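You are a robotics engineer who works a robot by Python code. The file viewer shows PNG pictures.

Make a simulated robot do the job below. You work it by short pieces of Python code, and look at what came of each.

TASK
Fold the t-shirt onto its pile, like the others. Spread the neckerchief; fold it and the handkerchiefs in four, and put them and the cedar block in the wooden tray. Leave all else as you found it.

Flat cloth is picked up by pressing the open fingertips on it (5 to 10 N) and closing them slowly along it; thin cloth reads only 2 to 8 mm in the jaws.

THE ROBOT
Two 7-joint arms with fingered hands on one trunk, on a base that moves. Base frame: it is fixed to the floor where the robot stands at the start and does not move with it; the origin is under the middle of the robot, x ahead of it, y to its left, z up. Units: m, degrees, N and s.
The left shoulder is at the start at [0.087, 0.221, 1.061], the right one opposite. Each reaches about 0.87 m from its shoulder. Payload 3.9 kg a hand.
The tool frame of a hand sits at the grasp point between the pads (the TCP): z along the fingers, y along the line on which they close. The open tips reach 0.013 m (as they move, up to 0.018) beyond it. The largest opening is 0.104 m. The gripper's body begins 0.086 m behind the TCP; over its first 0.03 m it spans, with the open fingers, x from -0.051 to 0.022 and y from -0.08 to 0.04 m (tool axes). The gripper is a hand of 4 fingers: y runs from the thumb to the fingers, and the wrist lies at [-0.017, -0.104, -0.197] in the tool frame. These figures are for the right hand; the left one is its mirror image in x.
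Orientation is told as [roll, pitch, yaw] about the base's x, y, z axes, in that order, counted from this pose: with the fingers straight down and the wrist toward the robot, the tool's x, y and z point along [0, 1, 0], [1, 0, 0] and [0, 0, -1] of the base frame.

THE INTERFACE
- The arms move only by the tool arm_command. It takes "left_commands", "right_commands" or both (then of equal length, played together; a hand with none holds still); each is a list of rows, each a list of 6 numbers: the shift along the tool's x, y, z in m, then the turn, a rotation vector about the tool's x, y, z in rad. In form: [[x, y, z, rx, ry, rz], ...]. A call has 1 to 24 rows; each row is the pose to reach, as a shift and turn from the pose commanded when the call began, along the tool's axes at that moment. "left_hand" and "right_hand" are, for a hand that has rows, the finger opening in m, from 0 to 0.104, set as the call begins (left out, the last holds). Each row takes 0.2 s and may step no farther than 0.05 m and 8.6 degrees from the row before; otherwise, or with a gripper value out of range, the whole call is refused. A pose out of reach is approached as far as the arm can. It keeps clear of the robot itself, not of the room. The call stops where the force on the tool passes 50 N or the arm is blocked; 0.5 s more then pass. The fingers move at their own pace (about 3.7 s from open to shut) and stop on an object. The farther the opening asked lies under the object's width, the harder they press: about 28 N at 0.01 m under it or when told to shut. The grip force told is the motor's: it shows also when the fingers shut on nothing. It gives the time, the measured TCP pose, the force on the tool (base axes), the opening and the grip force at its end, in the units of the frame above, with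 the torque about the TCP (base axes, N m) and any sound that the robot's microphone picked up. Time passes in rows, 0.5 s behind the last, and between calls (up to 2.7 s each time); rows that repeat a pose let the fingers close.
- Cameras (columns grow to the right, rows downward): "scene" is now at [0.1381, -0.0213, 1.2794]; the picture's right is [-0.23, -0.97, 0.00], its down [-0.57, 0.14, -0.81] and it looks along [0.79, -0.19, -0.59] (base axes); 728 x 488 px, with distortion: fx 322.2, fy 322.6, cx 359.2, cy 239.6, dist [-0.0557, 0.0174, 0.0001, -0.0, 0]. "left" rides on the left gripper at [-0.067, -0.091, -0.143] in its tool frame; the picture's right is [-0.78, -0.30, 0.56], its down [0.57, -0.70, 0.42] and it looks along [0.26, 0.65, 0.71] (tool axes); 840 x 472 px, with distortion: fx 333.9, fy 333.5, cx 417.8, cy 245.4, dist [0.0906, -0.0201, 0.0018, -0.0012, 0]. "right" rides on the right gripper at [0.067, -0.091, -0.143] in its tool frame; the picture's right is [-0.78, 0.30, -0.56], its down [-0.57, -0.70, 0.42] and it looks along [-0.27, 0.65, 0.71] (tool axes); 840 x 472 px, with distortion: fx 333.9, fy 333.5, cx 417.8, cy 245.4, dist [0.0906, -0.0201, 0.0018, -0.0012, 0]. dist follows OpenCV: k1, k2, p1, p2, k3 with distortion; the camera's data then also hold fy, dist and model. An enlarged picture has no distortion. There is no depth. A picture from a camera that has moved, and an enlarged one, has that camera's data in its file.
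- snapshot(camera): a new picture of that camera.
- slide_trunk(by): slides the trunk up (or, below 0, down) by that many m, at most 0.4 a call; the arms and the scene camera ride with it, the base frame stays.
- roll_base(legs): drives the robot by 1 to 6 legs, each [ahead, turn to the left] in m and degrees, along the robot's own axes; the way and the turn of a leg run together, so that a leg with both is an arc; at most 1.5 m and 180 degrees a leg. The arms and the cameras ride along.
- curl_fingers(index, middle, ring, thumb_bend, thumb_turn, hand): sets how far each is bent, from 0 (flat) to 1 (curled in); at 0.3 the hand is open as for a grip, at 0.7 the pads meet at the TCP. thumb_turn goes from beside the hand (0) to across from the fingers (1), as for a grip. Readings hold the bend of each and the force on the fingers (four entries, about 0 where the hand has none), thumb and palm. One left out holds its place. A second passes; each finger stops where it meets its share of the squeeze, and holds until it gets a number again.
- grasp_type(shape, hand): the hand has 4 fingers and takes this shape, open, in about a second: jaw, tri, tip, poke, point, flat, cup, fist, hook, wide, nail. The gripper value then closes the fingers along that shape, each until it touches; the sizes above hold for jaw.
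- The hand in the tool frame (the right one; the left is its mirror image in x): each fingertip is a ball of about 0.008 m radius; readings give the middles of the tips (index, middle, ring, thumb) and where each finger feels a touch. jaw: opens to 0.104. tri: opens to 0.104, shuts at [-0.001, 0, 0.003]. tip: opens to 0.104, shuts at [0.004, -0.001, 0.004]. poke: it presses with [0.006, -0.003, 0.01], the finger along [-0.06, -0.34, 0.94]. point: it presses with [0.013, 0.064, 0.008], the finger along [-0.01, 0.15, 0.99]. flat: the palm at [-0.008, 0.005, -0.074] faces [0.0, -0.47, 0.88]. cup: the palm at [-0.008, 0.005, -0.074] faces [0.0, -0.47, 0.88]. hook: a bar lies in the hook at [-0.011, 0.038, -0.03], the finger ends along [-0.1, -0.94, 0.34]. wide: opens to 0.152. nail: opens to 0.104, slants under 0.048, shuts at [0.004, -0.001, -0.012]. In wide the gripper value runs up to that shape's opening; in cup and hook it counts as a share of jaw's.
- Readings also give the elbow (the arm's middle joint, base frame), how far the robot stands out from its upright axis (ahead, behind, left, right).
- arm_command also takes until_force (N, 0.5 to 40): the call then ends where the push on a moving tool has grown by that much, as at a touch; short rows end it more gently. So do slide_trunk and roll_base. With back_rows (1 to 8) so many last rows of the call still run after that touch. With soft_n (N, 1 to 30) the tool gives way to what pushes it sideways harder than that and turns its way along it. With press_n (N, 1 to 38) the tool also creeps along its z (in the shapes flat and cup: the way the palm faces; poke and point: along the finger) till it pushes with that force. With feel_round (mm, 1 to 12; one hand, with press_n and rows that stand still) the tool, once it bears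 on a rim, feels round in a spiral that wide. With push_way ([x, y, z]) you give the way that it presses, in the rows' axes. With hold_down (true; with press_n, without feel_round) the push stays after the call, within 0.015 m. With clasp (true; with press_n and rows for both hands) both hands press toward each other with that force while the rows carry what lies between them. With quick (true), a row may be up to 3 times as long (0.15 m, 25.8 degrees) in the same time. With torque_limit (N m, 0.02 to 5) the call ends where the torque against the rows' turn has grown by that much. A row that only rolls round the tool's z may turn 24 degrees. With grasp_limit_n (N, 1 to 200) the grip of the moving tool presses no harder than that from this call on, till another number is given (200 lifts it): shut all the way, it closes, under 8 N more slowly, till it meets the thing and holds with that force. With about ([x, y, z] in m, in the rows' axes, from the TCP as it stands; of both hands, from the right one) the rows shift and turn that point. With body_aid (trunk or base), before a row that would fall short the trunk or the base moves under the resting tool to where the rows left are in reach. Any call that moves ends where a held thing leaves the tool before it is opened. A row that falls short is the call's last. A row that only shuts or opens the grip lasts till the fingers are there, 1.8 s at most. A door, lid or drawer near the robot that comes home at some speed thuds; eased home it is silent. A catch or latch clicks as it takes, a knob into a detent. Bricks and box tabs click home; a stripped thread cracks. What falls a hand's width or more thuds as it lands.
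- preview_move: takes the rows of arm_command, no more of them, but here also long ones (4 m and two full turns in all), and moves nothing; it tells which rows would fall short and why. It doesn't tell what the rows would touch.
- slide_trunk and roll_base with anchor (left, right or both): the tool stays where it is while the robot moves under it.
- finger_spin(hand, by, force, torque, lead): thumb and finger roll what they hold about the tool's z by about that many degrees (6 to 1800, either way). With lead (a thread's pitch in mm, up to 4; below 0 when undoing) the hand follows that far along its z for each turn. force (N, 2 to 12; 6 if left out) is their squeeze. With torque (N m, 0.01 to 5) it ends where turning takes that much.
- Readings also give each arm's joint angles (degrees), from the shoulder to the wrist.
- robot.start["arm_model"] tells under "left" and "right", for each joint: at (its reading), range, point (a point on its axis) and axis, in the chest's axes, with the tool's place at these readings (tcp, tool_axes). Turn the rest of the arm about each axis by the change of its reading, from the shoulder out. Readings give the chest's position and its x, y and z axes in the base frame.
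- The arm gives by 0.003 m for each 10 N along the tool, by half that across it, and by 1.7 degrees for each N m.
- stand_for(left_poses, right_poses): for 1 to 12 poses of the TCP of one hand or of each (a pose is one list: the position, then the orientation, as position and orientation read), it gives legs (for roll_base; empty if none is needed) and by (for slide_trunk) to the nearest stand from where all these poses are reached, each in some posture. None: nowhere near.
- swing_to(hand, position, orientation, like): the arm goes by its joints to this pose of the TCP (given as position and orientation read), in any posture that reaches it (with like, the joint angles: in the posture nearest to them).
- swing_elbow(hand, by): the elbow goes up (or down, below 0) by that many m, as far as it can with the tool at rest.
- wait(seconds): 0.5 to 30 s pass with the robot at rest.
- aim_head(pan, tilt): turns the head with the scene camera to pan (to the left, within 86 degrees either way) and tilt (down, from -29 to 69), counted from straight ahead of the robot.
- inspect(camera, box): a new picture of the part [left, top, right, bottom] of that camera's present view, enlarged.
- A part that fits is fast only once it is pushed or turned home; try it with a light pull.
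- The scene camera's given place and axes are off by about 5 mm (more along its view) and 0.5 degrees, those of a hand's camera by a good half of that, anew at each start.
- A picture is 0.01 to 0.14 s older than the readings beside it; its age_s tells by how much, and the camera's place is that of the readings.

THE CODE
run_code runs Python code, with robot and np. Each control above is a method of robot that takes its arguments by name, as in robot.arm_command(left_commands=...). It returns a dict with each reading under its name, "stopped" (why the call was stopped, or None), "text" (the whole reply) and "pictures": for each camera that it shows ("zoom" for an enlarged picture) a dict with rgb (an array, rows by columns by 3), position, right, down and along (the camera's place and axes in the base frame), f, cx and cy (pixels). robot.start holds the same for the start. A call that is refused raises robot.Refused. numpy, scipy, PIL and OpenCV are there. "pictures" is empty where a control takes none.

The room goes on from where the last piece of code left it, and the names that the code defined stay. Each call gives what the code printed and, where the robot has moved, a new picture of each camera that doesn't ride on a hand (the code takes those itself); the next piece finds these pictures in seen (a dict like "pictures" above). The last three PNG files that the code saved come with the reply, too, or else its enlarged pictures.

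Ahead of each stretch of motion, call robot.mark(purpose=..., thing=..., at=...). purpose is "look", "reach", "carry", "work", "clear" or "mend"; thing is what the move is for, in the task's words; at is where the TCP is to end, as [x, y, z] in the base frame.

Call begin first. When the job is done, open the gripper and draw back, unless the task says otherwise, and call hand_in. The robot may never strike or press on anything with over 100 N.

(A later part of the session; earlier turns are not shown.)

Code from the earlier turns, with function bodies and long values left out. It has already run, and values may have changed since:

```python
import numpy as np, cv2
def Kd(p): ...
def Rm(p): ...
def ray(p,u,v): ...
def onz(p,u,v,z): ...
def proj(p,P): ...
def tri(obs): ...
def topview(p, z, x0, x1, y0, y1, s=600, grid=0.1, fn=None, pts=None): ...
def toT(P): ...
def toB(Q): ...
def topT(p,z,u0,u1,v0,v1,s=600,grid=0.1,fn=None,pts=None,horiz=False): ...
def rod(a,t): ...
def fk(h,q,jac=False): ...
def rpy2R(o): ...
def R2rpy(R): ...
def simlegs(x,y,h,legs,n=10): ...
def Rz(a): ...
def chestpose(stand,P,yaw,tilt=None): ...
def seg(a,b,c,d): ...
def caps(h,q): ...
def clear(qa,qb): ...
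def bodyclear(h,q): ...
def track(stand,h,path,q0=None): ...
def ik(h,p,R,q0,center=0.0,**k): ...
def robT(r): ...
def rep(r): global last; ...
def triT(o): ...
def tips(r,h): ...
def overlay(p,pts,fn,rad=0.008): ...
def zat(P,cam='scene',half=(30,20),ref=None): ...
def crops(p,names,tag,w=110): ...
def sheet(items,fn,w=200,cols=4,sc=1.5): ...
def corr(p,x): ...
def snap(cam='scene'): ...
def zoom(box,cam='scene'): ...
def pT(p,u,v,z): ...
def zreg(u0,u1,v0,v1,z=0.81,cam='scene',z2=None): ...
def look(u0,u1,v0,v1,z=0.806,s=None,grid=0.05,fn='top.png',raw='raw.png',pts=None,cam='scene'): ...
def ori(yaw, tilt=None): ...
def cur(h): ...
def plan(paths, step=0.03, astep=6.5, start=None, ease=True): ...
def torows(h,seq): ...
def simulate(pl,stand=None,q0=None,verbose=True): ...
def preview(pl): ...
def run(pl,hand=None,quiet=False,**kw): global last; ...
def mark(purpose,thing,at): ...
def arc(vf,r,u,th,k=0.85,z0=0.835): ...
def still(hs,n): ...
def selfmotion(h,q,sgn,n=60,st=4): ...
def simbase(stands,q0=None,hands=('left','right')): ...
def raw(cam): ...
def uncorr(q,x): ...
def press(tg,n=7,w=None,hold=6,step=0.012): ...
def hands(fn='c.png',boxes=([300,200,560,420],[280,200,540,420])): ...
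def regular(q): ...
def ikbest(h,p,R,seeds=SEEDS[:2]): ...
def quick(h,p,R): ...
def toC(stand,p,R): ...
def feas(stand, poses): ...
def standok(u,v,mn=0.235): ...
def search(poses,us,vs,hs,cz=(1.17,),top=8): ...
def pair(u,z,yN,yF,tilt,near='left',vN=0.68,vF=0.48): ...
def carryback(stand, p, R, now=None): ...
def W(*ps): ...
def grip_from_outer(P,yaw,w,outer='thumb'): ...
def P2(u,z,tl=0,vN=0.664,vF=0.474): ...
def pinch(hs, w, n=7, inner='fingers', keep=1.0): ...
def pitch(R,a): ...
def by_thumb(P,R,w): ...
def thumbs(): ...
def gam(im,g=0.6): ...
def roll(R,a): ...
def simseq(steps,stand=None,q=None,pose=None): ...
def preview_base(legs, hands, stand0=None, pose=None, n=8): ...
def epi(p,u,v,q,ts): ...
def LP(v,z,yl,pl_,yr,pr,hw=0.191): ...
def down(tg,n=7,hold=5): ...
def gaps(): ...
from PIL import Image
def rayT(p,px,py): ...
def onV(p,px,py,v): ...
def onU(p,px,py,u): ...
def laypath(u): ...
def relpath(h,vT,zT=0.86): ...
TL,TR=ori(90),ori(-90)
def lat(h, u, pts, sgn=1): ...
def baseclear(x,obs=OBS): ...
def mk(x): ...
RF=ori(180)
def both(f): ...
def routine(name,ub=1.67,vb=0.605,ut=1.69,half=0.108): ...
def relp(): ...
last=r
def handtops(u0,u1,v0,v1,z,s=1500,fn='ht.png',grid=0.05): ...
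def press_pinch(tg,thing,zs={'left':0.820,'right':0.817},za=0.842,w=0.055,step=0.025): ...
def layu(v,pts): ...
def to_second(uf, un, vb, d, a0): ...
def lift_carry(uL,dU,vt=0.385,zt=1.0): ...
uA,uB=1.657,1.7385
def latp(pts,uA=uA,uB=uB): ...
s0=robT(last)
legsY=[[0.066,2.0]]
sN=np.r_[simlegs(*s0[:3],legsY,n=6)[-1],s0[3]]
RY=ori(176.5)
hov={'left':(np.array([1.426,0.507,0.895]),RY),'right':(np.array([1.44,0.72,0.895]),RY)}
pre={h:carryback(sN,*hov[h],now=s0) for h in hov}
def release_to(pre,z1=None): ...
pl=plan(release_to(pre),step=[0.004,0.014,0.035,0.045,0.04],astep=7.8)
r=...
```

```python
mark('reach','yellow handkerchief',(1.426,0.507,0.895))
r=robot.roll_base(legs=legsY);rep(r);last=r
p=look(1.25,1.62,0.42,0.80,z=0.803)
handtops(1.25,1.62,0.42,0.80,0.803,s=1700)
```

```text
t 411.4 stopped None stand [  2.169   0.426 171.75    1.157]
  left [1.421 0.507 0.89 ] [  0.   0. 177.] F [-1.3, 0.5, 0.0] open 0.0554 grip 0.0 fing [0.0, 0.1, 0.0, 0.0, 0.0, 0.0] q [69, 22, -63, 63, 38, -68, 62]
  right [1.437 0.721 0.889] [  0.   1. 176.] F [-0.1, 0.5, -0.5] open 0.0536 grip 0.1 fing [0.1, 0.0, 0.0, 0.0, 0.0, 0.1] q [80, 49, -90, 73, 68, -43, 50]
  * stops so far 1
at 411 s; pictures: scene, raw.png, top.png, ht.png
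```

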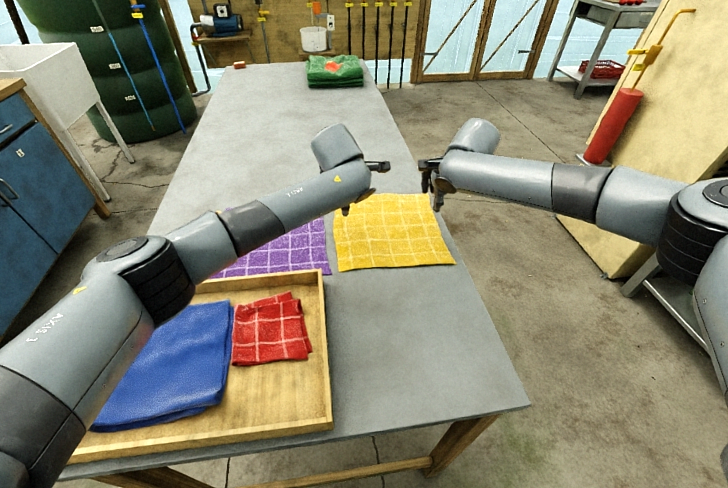

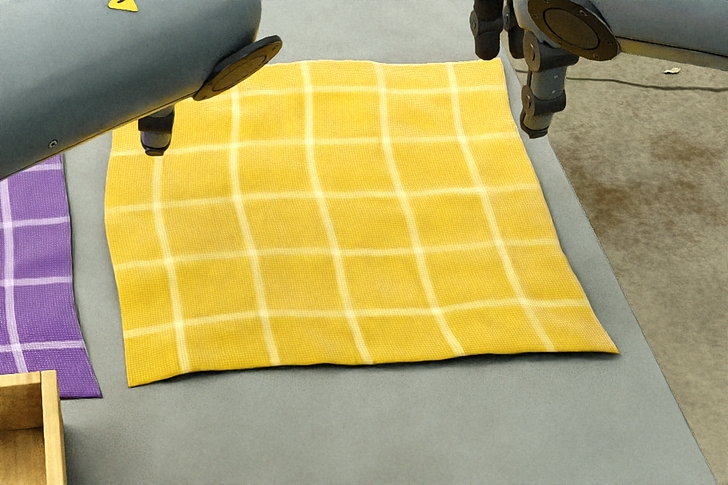

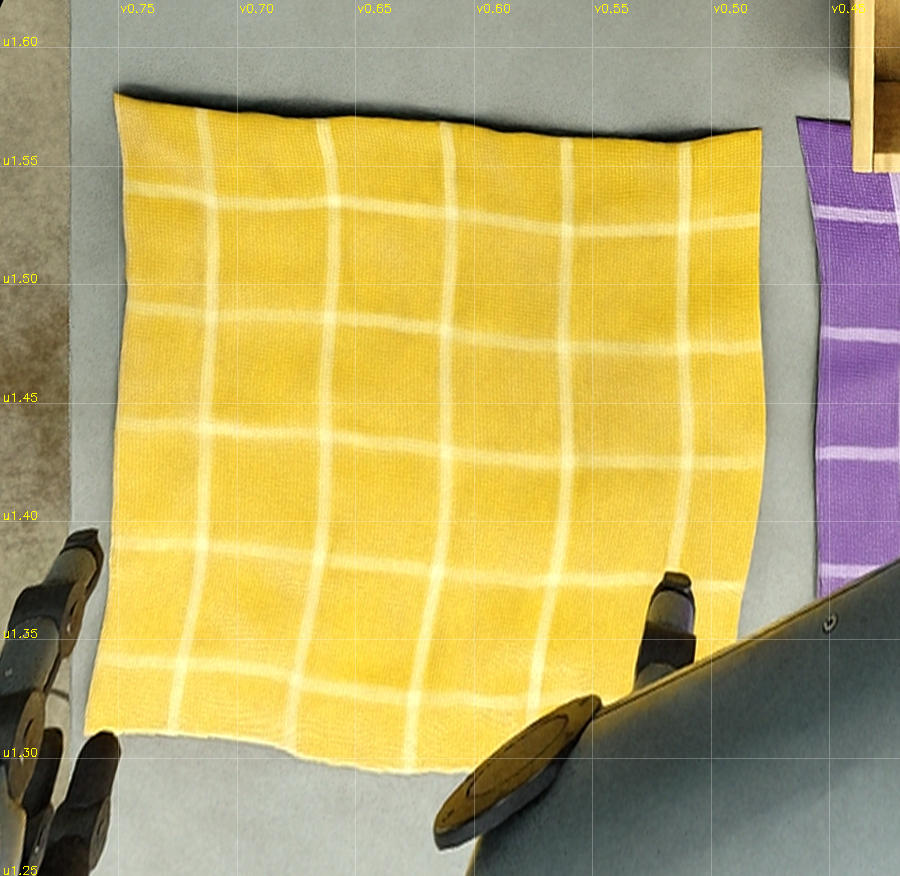

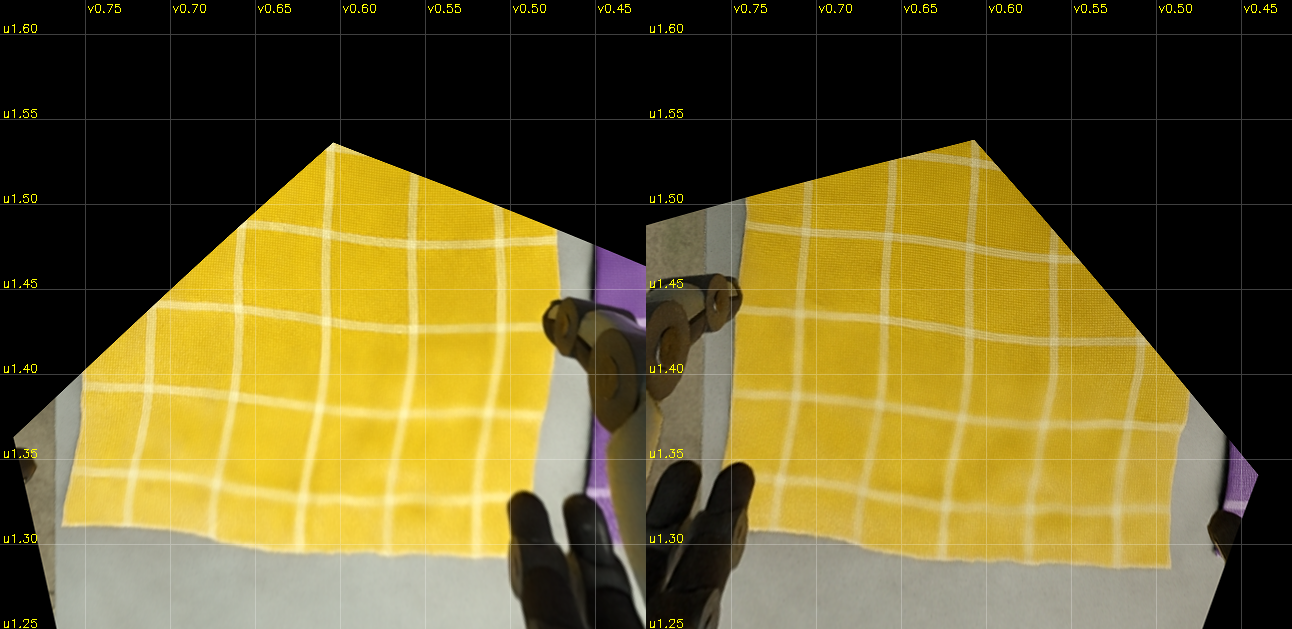

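```python
RY=ori(177)
ok=press_pinch({'left':((1.430,0.502),RY),'right':((1.439,0.719),RY)},'yellow handkerchief')
hands('h.png')
p=look(1.25,1.62,0.42,0.80,z=0.803)
```

```text
preview: every row is in reach
left fingertips at the last pose, as now bent (base frame): [[2.094, -0.122, 0.82], [2.087, -0.142, 0.82], [2.078, -0.162, 0.824], [2.158, -0.155, 0.82]]
right fingertips at the last pose, as now bent (base frame): [[2.158, 0.064, 0.818], [2.165, 0.084, 0.818], [2.171, 0.105, 0.821], [2.228, 0.05, 0.818]]
t 415.1 stopped None stand [  2.169   0.426 171.85    1.157]
  left [1.431 0.502 0.814] [  0.  -0. 177.] F [-0.2, -1.4, 8.4] open 0.0551 grip 0.1 fing [0.0, 0.1, 0.0, 0.1, 3.3, 0.0] q [63, 18, -66, 57, 32, -60, 64]
  right [1.44  0.718 0.811] [  0.  -0. 177.] F [0.8, 1.2, 8.1] open 0.0547 grip 0.1 fing [0.0, 0.1, 0.0, 0.0, 0.0, 0.0] q [72, 42, -90, 64, 62, -36, 51]
  * left_mean force [-0.46, -0.99, 9.17]
  * left_touch [None, None, None, [-0.0032, -0.0421, 0.0118]]
  * right_mean force [0.7, 0.98, 9.13]
  * left joints allow a turn about the tool's z of [60.0, -30.0]
  * right joints allow a turn about the tool's z of [50.0, -10.0]
  * stops so far 1
t 420.2 stopped None stand [  2.169   0.426 171.85    1.157]
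  left [1.432 0.503 0.814] [  0.  -0. 176.] F [0.5, 1.9, 5.9] open 0.0 grip 27.9 fing [0.1, 0.1, 0.0, 0.1, 2.7, 0.1] q [63, 18, -65, 57, 32, -60, 64]
  right [1.44  0.717 0.812] [  0.   0. 177.] F [2.0, -1.0, 7.7] open 0.0 grip 27.6 fing [0.1, 0.0, 0.0, 0.0, 0.8, 0.0] q [72, 42, -90, 64, 62, -36, 51]
  * left_mean force [1.3, 1.44, 6.73]
  * left_touch [None, None, None, [-0.0017, -0.0137, 0.0132]]
  * right_mean force [1.4, -1.04, 6.98]
  * right_touch [None, None, None, [0.0035, -0.0142, 0.0125]]
  * left joints allow a turn about the tool's z of [60.0, -30.0]
  * right joints allow a turn about the tool's z of [50.0, -10.0]
  * stops so far 1
   gap left 0.0116
   gap right 0.0102
at 420 s; pictures: scene, h.png, raw.png, top.png
```

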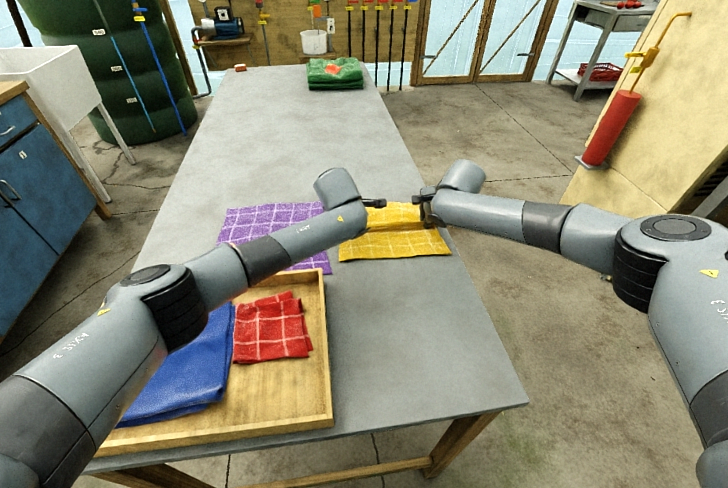

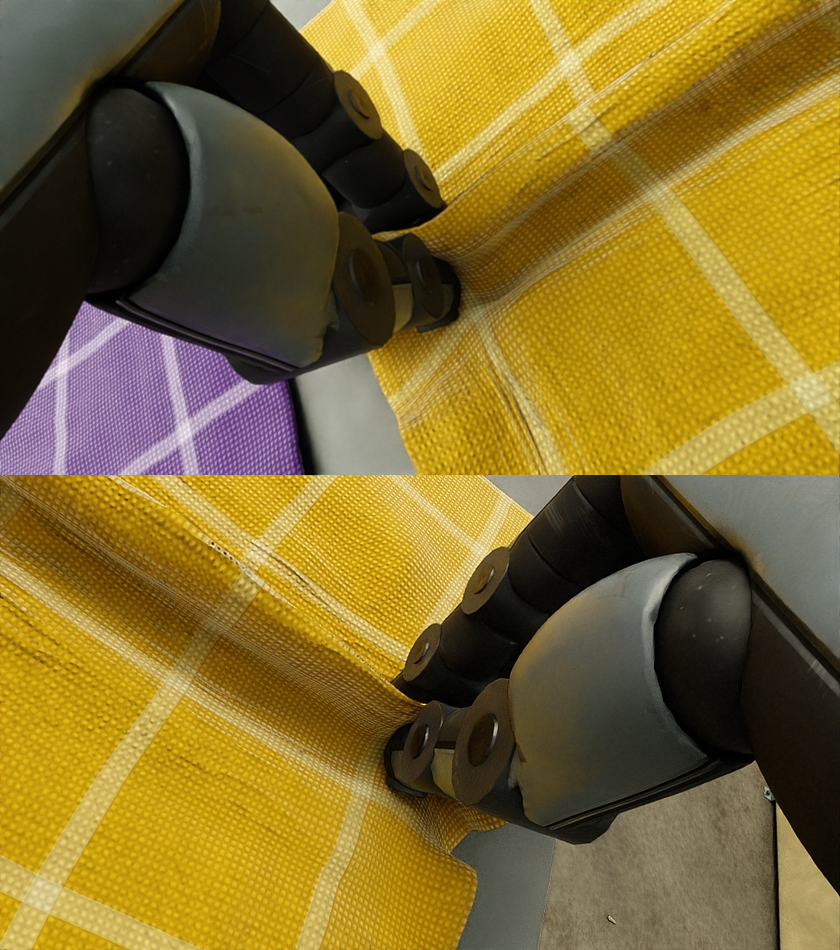

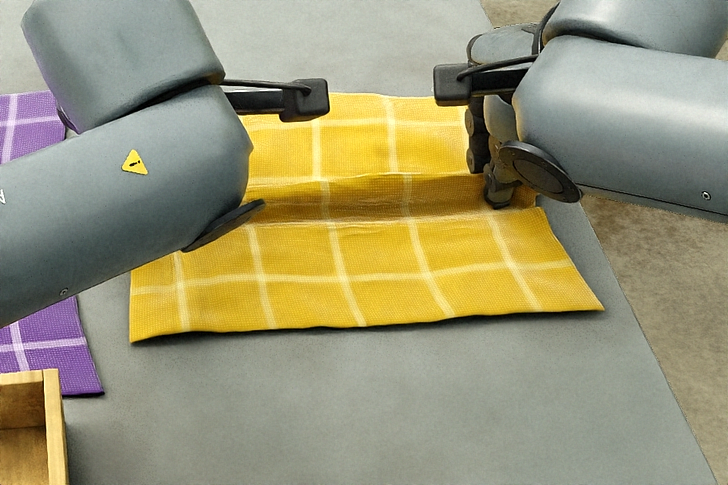

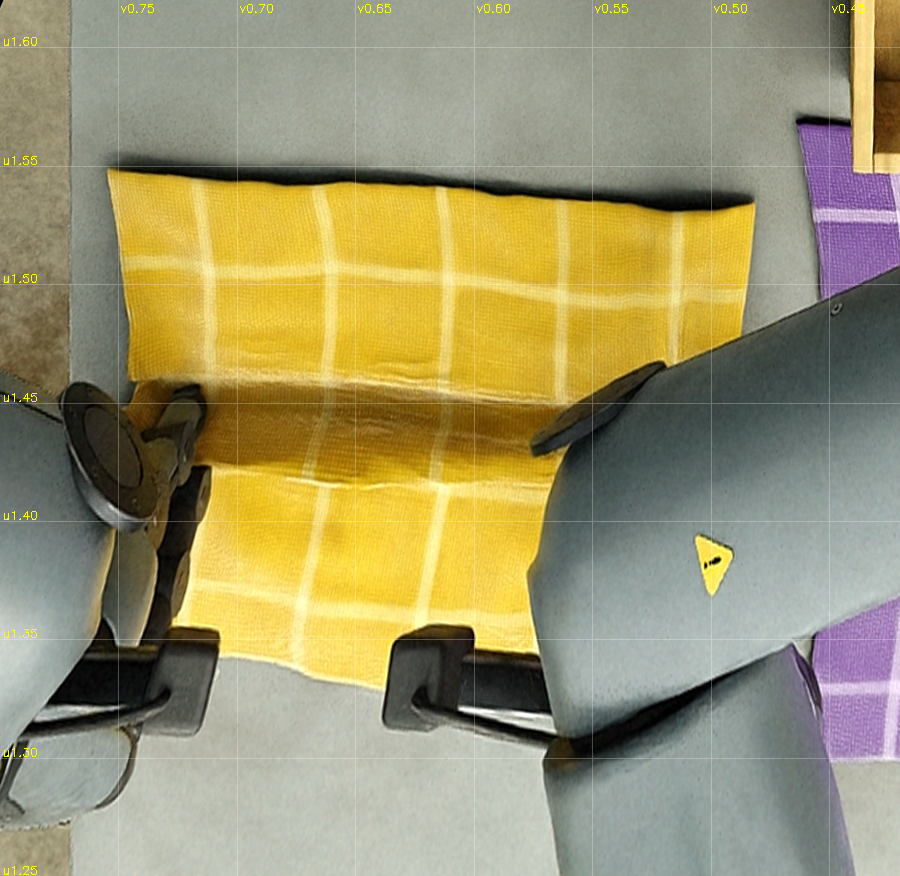

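```python
def holding():
    ok=True
    for h in('left','right'):
        t=np.array(last[h+'_fingertips']);g=(t[0,1]+t[1,1])/2-t[3,1];ok&=(last[h+'_grasp_force']>24 and g>0.008)
    return ok
vL,vR=0.503,0.716;ub=1.652
lift={'left':[((1.432,0.503,0.862),RY),((1.46,vL,0.935),ori(178.5)),((ub-0.135,vL,0.962),RF)],'right':[((1.44,0.7165,0.86),RY),((1.464,vR,0.933),ori(178.5)),((ub-0.137,vR,0.96),RF)]}
pts=[(ub-0.12,0.94,0),(ub-0.08,0.908,-6),(ub-0.033,0.858,-16),(ub,0.824,-23)]
lay={'left':layu(vL,[(u+0.001,z+0.001,a) for u,z,a in pts]),'right':layu(vR,[(u-0.001,z-0.001,a) for u,z,a in pts])}
pl=plan(lift,step=[0.012,0.02,0.018]);pl2=plan(lay,step=[0.012,0.017,0.02,0.014],astep=4,start={h:lift[h][-1] for h in lift})
full={h:pl[h]+pl2[h] for h in pl};simulate(full);r=preview(full)
if 'every row' in r['text']:
    mark('work','yellow handkerchief',(ub,vL,0.825))
    r=run(pl);gaps()
    p=zreg(ub-0.2,ub-0.06,0.45,0.78,0.8,'scene',0.98);Image.fromarray(p['rgb']).save('hang.png')
    if holding():
        pl2=plan(lay,step=[0.012,0.017,0.02,0.014],astep=4);r=run(pl2);gaps()
        p=look(1.42,1.78,0.42,0.80,z=0.806)
```

```text
left err mm [0, 0, 0, 0, 0, 0, 0, 0, 0, 0, 0, 0, 0, 0, 0, 0, 0, 0, 0, 0, 0, 0, 0, 0, 0] q end [11, 11, -54, 105, -40, -77, 69]
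right err mm [0, 0, 0, 0, 0, 0, 0, 0, 0, 0, 0, 0, 0, 0, 0, 0, 0, 0, 0, 0, 0, 0, 0, 0, 0] q end [5, 60, -40, 119, -10, -40, 71]
arm clearance 0.029 body 0.027
preview: every row is in reach
left fingertips at the last pose, as now bent (base frame): [[2.331, -0.196, 0.817], [2.327, -0.213, 0.817], [2.324, -0.231, 0.819], [2.339, -0.207, 0.812]]
right fingertips at the last pose, as now bent (base frame): [[2.388, -0.003, 0.814], [2.394, 0.014, 0.813], [2.4, 0.031, 0.816], [2.4, 0.001, 0.81]]
t 423.1 stopped None stand [  2.169   0.426 171.75    1.157]
  left [1.515 0.502 0.957] [   0.    0. -180.] F [0.3, 1.8, -0.4] open 0.0 grip 28.0 fing [0.0, 0.0, 0.0, 0.0, 0.1, 0.0] q [63, 30, -56, 92, 34, -89, 73]
  right [1.515 0.717 0.954] [  0.  -0. 180.] F [-0.3, -1.6, -0.7] open 0.0 grip 27.9 fing [0.0, 0.1, 0.0, 0.0, 0.1, 0.0] q [80, 67, -85, 99, 65, -50, 54]
  * left joints allow a turn about the tool's z of [120.0, -50.0]
  * right joints allow a turn about the tool's z of [50.0, -90.0]
  * stops so far 1
   gap left 0.0099 28.0
   gap right 0.0102 27.9
t 427.1 stopped None stand [  2.169   0.426 171.85    1.158]
  left [1.653 0.503 0.824] [  -0.  -23. -180.] F [0.0, 0.9, 0.3] open 0.0 grip 27.9 fing [0.0, 0.0, 0.0, 0.0, 0.2, 0.0] q [44, 33, -82, 111, -13, -91, 101]
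  right [1.651 0.718 0.823] [  -0.  -23. -180.] F [0.2, -0.9, -0.2] open 0.0 grip 28.0 fing [0.0, 0.1, 0.0, 0.0, 0.0, 0.0] q [37, 80, -79, 118, -21, -40, 108]
  * left joints allow a turn about the tool's z of [120.0, -50.0]
  * right joints allow a turn about the tool's z of [60.0, -330.0]
  * stops so far 1
   gap left 0.0099 27.9
   gap right 0.0102 28.0
at 427 s; pictures: scene, hang.png, raw.png, top.png
```

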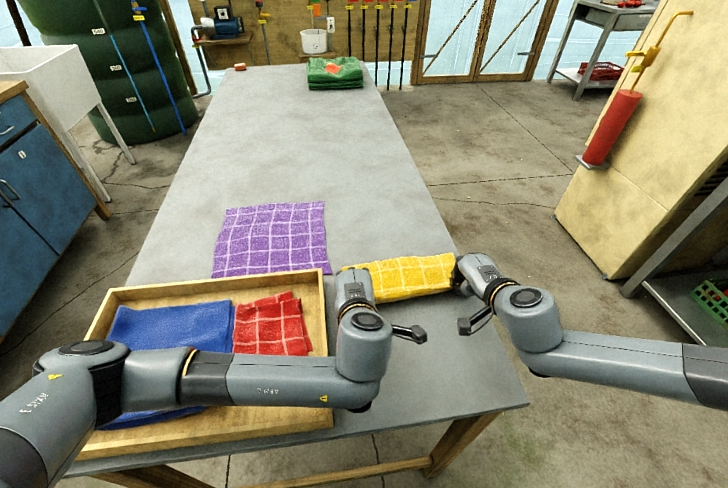

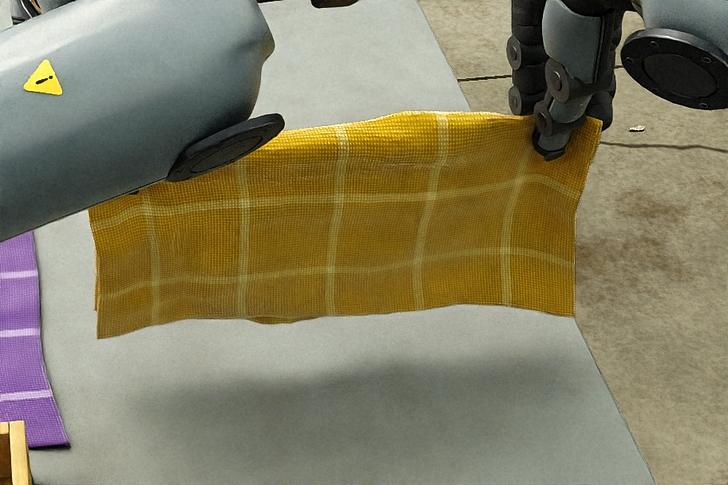

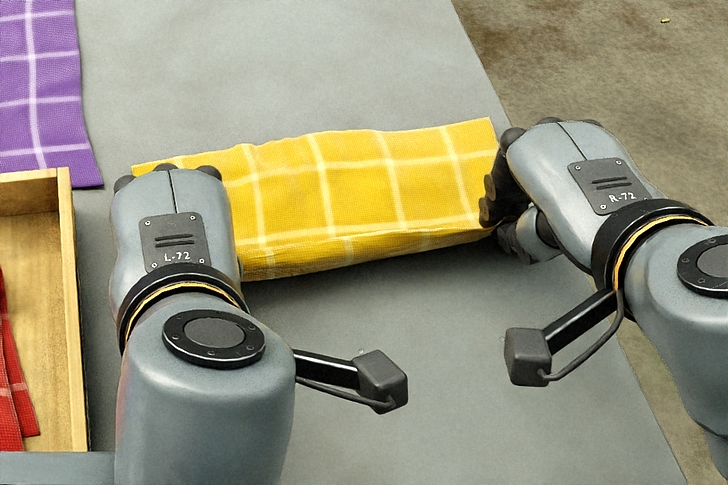

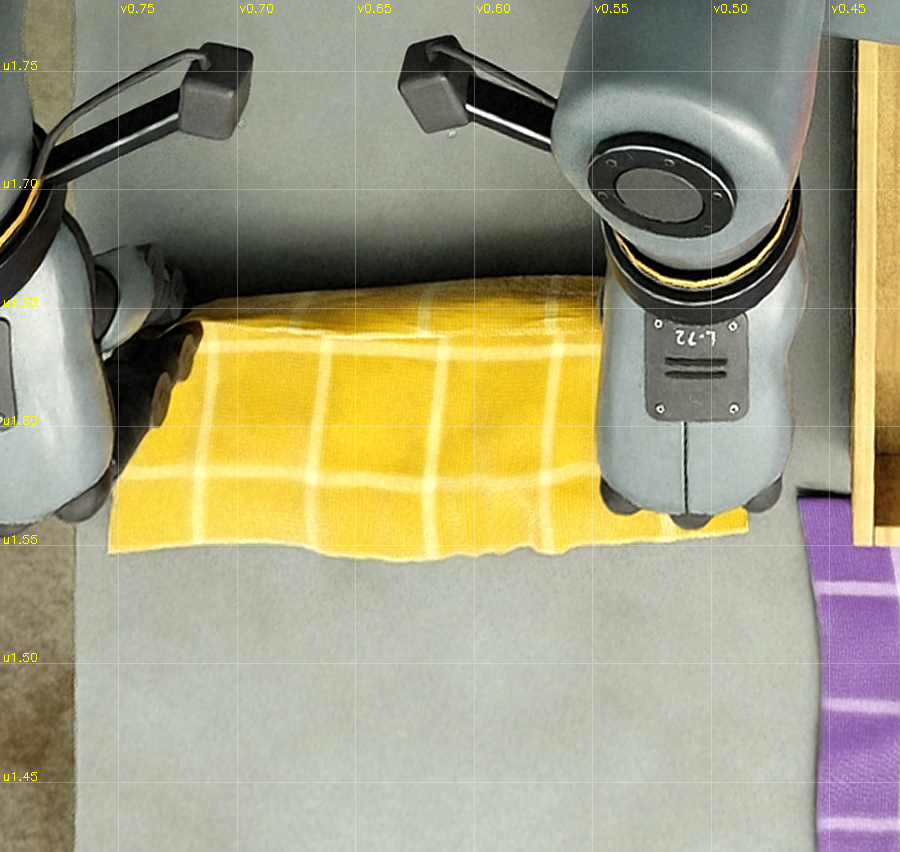

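```python
pl=plan(to_second(1.570,1.657,0.612,1,-23),step=[0.005,0.014,0.03,0.035,0.025],astep=7.8);simulate(pl);r=preview(pl)
if 'every row' in r['text']:
    mark('reach','yellow handkerchief',(1.570,0.612,0.858))
    for h in pl: pl[h]=[cur(h)]+pl[h]
    r=run(pl,hand=0.055)
    p=look(1.48,1.78,0.44,0.78,z=0.806,fn='top.png')
    handtops(1.48,1.76,0.44,0.78,0.806,s=1900)
```

```text
left err mm [0, 0, 0, 0, 0, 0, 0, 0, 0, 0, 0, 0, 0, 0, 0, 0, 0, 0] q end [68, 22, -61, 70, 86, -58, -30]
right err mm [0, 0, 0, 0, 0, 0, 0, 0, 0, 0, 0, 0, 0, 0, 0, 0, 0, 0] q end [50, 56, -50, 101, 102, -69, -54]
arm clearance -0.004 body 0.01
preview: every row is in reach
left fingertips at the last pose, as now bent (base frame): [[2.293, -0.076, 0.854], [2.275, -0.072, 0.854], [2.258, -0.067, 0.857], [2.282, -0.084, 0.854]]
right fingertips at the last pose, as now bent (base frame): [[2.375, -0.106, 0.854], [2.358, -0.099, 0.854], [2.341, -0.094, 0.857], [2.371, -0.093, 0.854]]
t 432.7 stopped None stand [  2.169   0.426 171.85    1.158]
  left [1.569 0.613 0.857] [-0. -0. 90.] F [-0.1, 0.1, -0.4] open 0.0547 grip 0.1 fing [0.0, 0.0, 0.0, 0.0, 0.0, 0.1] q [71, 23, -66, 70, 91, -55, -30]
  right [1.657 0.612 0.858] [ -0.  -0. -90.] F [0.1, 0.4, -0.6] open 0.0547 grip 0.0 fing [0.0, 0.1, 0.1, 0.0, 0.0, 0.0] q [79, 64, -87, 100, 126, -50, -63]
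  * left joints allow a turn about the tool's z of [30.0, -80.0]
  * right joints allow a turn about the tool's z of [30.0, -60.0]
  * stops so far 1
at 433 s; pictures: scene, raw.png, top.png, ht.png
```

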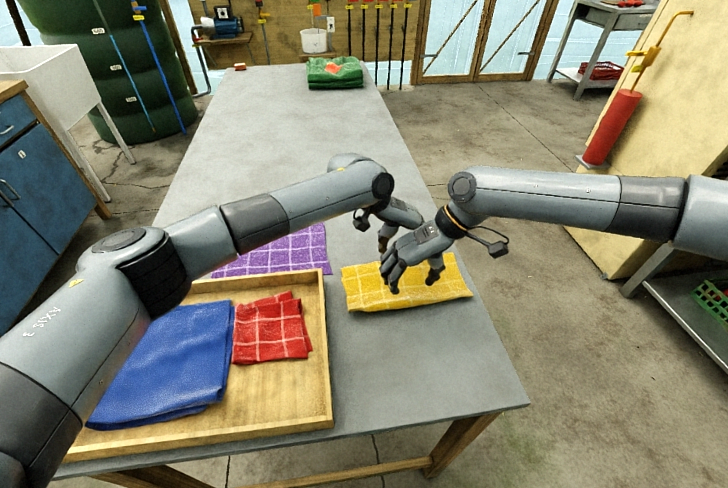

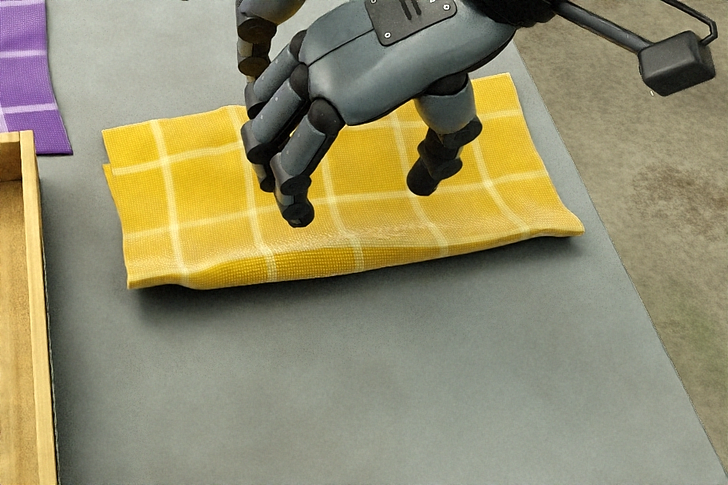

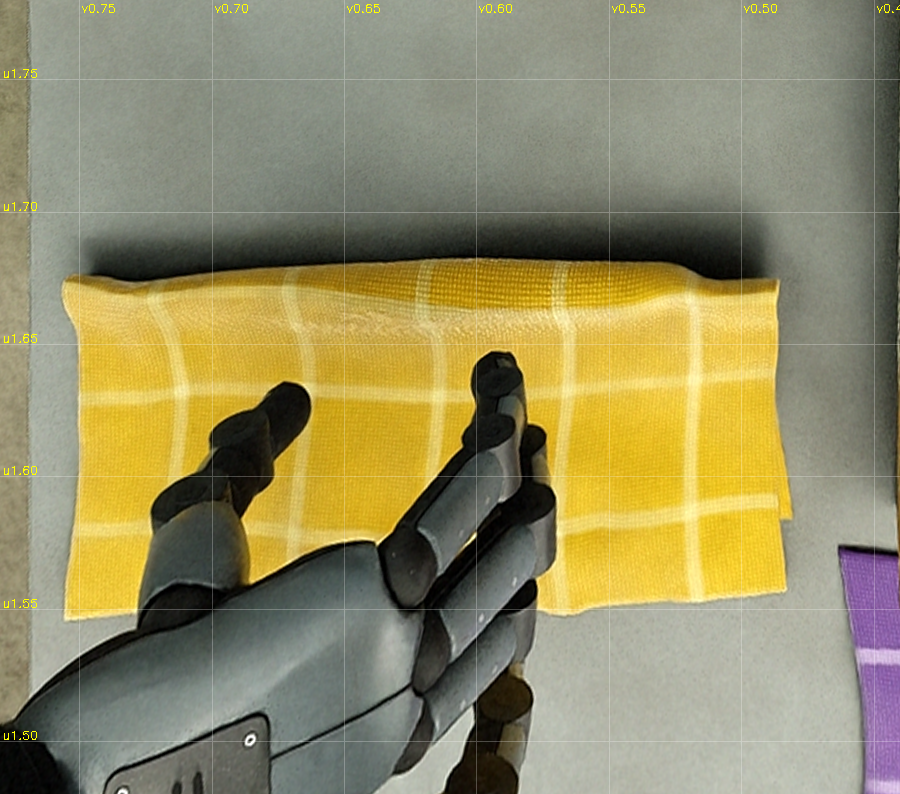

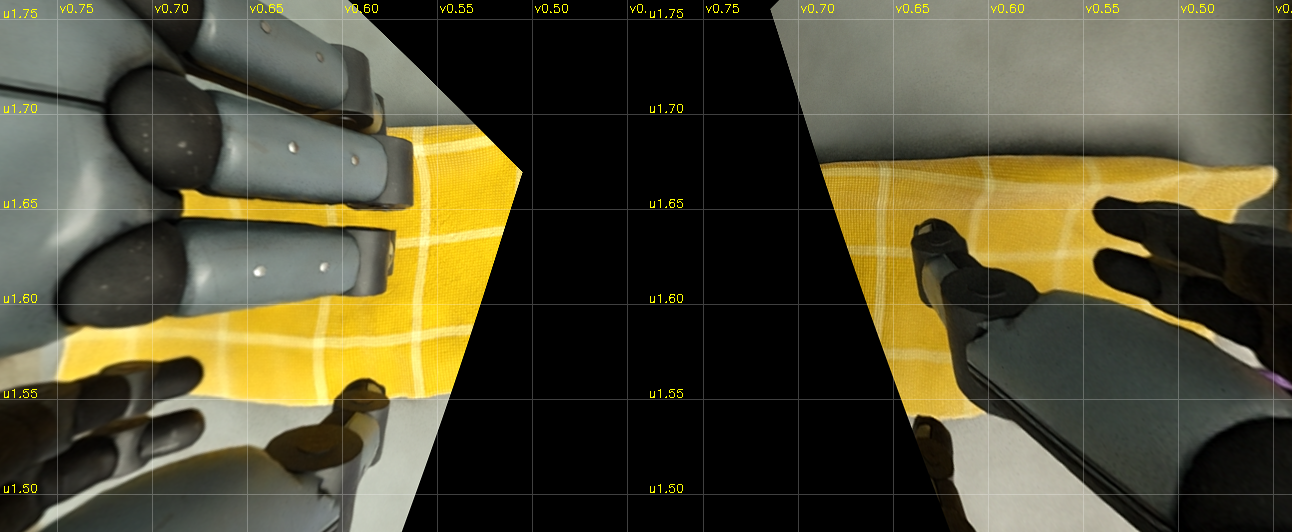

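```python
p1=zreg(1.54,1.70,0.46,0.56,0.8,'scene',0.83);p2=zreg(1.54,1.70,0.68,0.78,0.8,'scene',0.83)
Image.fromarray(np.vstack([gam(p1['rgb'],1.6),gam(p2['rgb'],1.6)]) if isinstance(gam(p1['rgb'],1.6),np.ndarray) else np.vstack([np.array(gam(p1['rgb'],1.6)),np.array(gam(p2['rgb'],1.6))])).save('z.png')
hands('h.png')
```

```text
at 433 s; pictures: z.png, h.png
```

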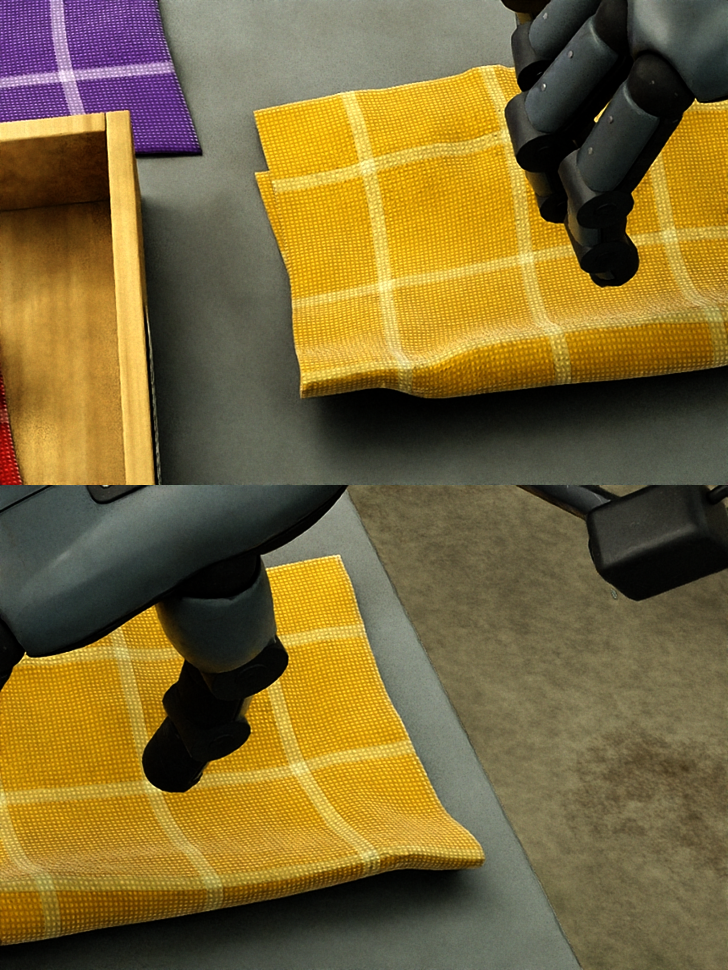

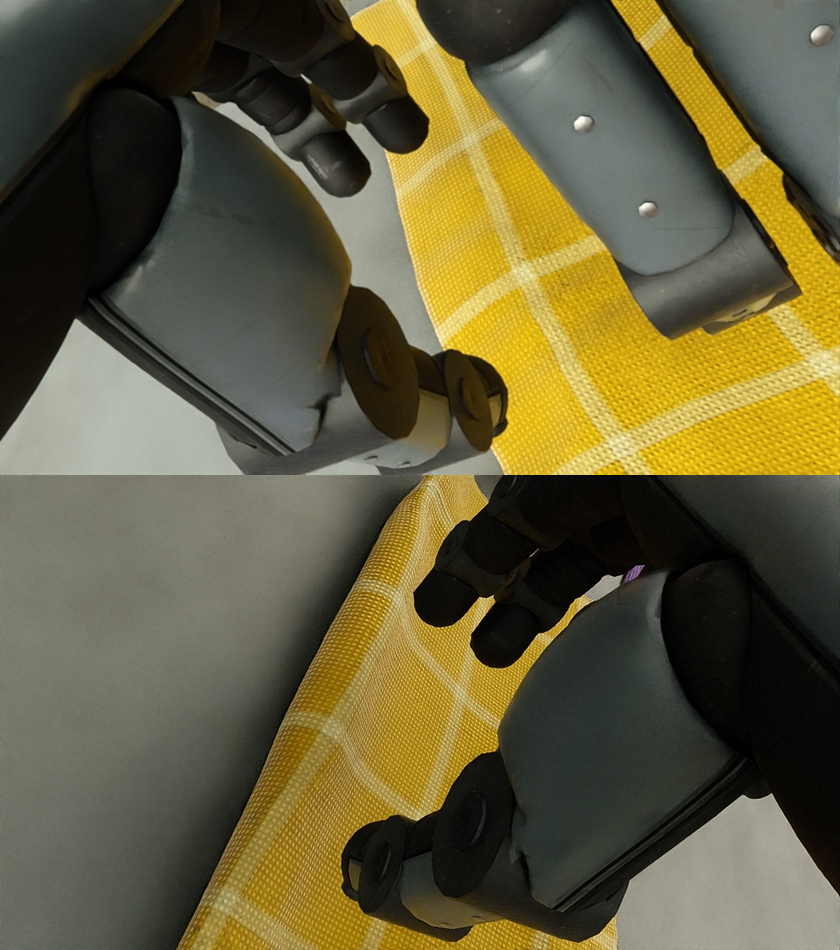

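```python
ok=press_pinch({'left':((1.581,0.614),TL),'right':((1.664,0.613),TR)},'yellow handkerchief',zs={'left':0.821,'right':0.819})
hands('h.png')
p=look(1.48,1.78,0.44,0.78,z=0.806)
```

```text
preview: every row is in reach
left fingertips at the last pose, as now bent (base frame): [[2.317, -0.048, 0.817], [2.297, -0.041, 0.817], [2.276, -0.035, 0.821], [2.287, -0.113, 0.819]]
right fingertips at the last pose, as now bent (base frame): [[2.375, -0.138, 0.815], [2.355, -0.132, 0.815], [2.334, -0.126, 0.819], [2.386, -0.067, 0.816]]
t 435.2 stopped None stand [  2.169   0.426 171.85    1.157]
  left [1.581 0.614 0.815] [ 0. -0. 90.] F [-2.3, -0.5, 8.1] open 0.0547 grip 0.1 fing [0.0, 0.1, 0.0, 0.1, 0.0, 0.0] q [67, 22, -68, 70, 88, -51, -30]
  right [1.662 0.613 0.812] [ -0.   0. -90.] F [-0.5, 2.0, 9.3] open 0.0562 grip 0.0 fing [0.0, 0.1, 0.0, 0.0, 0.1, 0.1] q [74, 61, -88, 98, 123, -47, -65]
  * left_mean force [-2.76, -0.13, 10.96]
  * right_mean force [-0.61, 1.83, 11.78]
  * left joints allow a turn about the tool's z of [30.0, -80.0]
  * right joints allow a turn about the tool's z of [20.0, -60.0]
  * stops so far 1
t 440.3 stopped None stand [  2.169   0.426 171.85    1.158]
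  left [1.583 0.615 0.816] [ 0.  0. 90.] F [0.7, 0.2, 7.6] open 0.0 grip 28.2 fing [0.0, 0.0, 0.1, 0.0, 0.0, 0.0] q [67, 22, -68, 70, 87, -52, -30]
  right [1.663 0.613 0.813] [ -0.   0. -90.] F [-0.6, -0.4, 6.6] open 0.0 grip 27.8 fing [0.0, 0.0, 0.0, 0.0, 0.1, 0.1] q [74, 61, -88, 99, 123, -47, -65]
  * left_mean force [1.16, 0.02, 6.89]
  * right_mean force [-0.16, -0.05, 6.86]
  * left joints allow a turn about the tool's z of [30.0, -80.0]
  * right joints allow a turn about the tool's z of [20.0, -60.0]
  * stops so far 1
   gap left 0.0153
   gap right 0.0158
at 440 s; pictures: scene, h.png, raw.png, top.png
```

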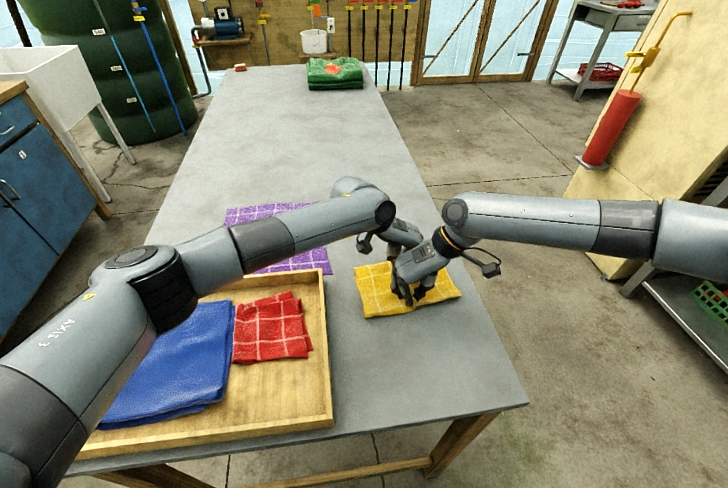

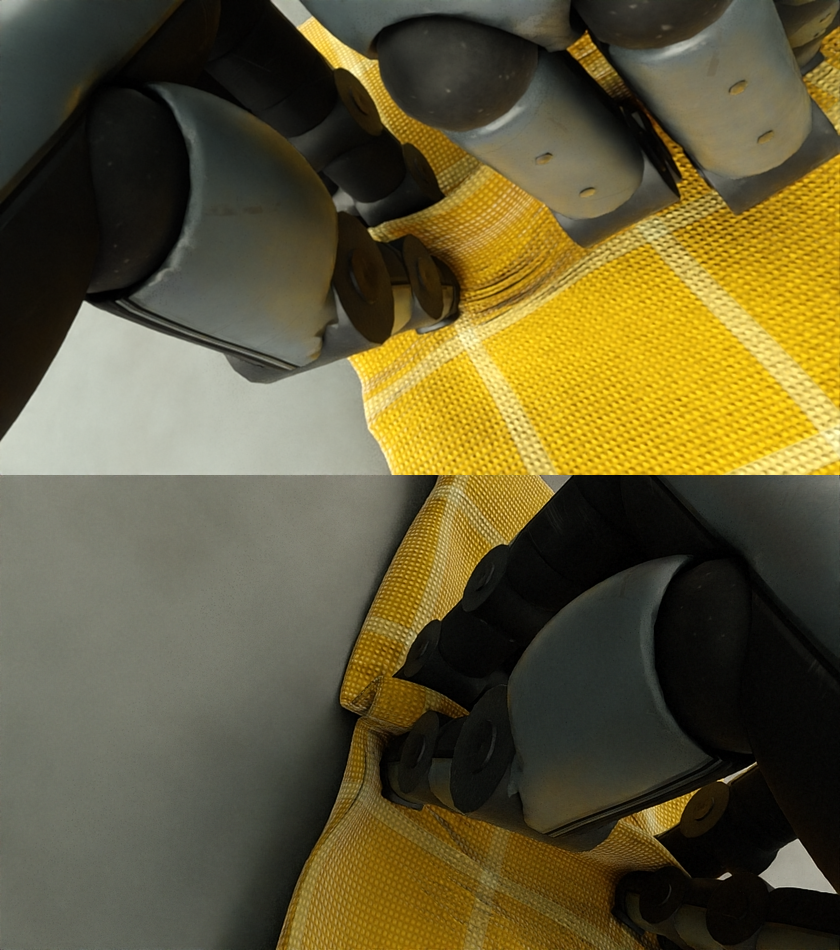

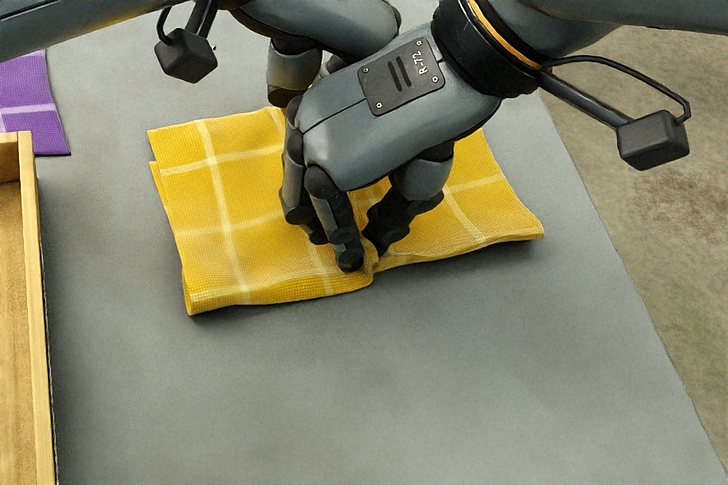

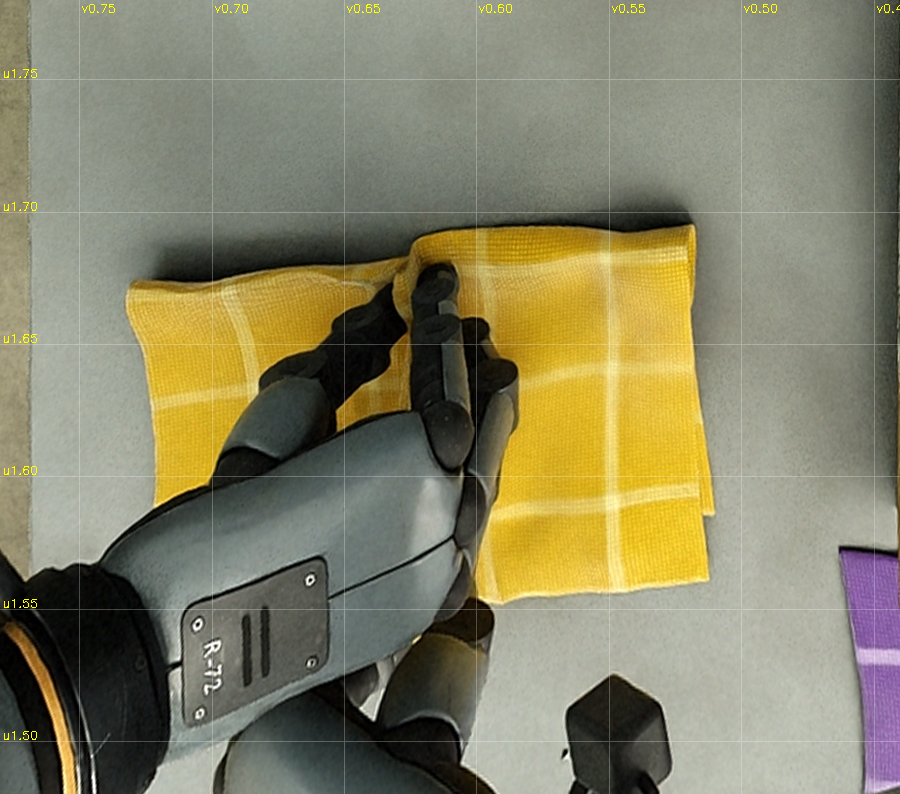

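```python
def lift_lean(uA,dU,v1=0.56,z1=0.955):
    out={}
    for h,ut in(('left',uA),('right',uA+dU)):
        p0=cur(h)[0];u0=p0[0] if h=='left' else cur('left')[0][0]+dU
        out[h]=lat(h,u0,[(p0[1],0.865,0)],-1)+lat(h,u0*0.75+ut*0.25,[(p0[1]-0.008,0.945,8)],-1)+lat(h,u0*0.3+ut*0.7,[(p0[1]*0.45+v1*0.55,z1+0.012,18)],-1)+lat(h,ut,[(v1,z1,25)],-1)
    return out
uA,dU=1.657,0.081
pl=plan(lift_lean(uA,dU),step=[0.013,0.02,0.018,0.014],astep=4);simulate(pl);r=preview(pl)
if 'every row' in r['text']:
    mark('work','yellow handkerchief',(uA,0.56,0.955))
    r=run(pl);gaps()
    hands('h.png')
    p=zreg(1.60,1.80,0.38,0.68,0.8,'scene',0.97);Image.fromarray(p['rgb']).save('raw.png')
```

```text
left err mm [0, 0, 0, 0, 0, 0, 0, 0, 0, 0, 0, 0, 0, 0] q end [42, 40, -39, 112, 86, -52, -25]
right err mm [0, 0, 0, 0, 0, 0, 0, 0, 0, 0, 0, 0, 0, 0] q end [86, 62, -77, 125, 100, -71, -19]
arm clearance -0.011 body 0.198
preview: every row is in reach
left fingertips at the last pose, as now bent (base frame): [[2.361, -0.148, 0.949], [2.344, -0.142, 0.949], [2.325, -0.144, 0.951], [2.349, -0.159, 0.943]]
right fingertips at the last pose, as now bent (base frame): [[2.438, -0.177, 0.946], [2.421, -0.172, 0.945], [2.402, -0.167, 0.949], [2.434, -0.161, 0.953]]
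t 443.5 stopped None stand [  2.169   0.426 171.85    1.157]
  left [1.656 0.559 0.951] [ -1. -25.  90.] F [4.6, 0.6, 1.5] open 0.0 grip 28.1 fing [0.0, 0.0, 0.0, 0.1, 0.0, 0.0] q [51, 49, -50, 112, 95, -41, -26]
  right [1.736 0.56  0.952] [  0.  25. -90.] F [-4.6, -0.6, -1.7] open 0.0 grip 28.4 fing [0.0, 0.0, 0.0, 0.0, 0.0, 0.0] q [100, 63, -92, 124, 107, -62, -22]
  * left joints allow a turn about the tool's z of [130.0, -80.0]
  * right joints allow a turn about the tool's z of [170.0, -80.0]
  * stops so far 1
   gap left 0.015 28.1
   gap right 0.0158 28.4
at 445 s; pictures: scene, h.png, raw.png
```

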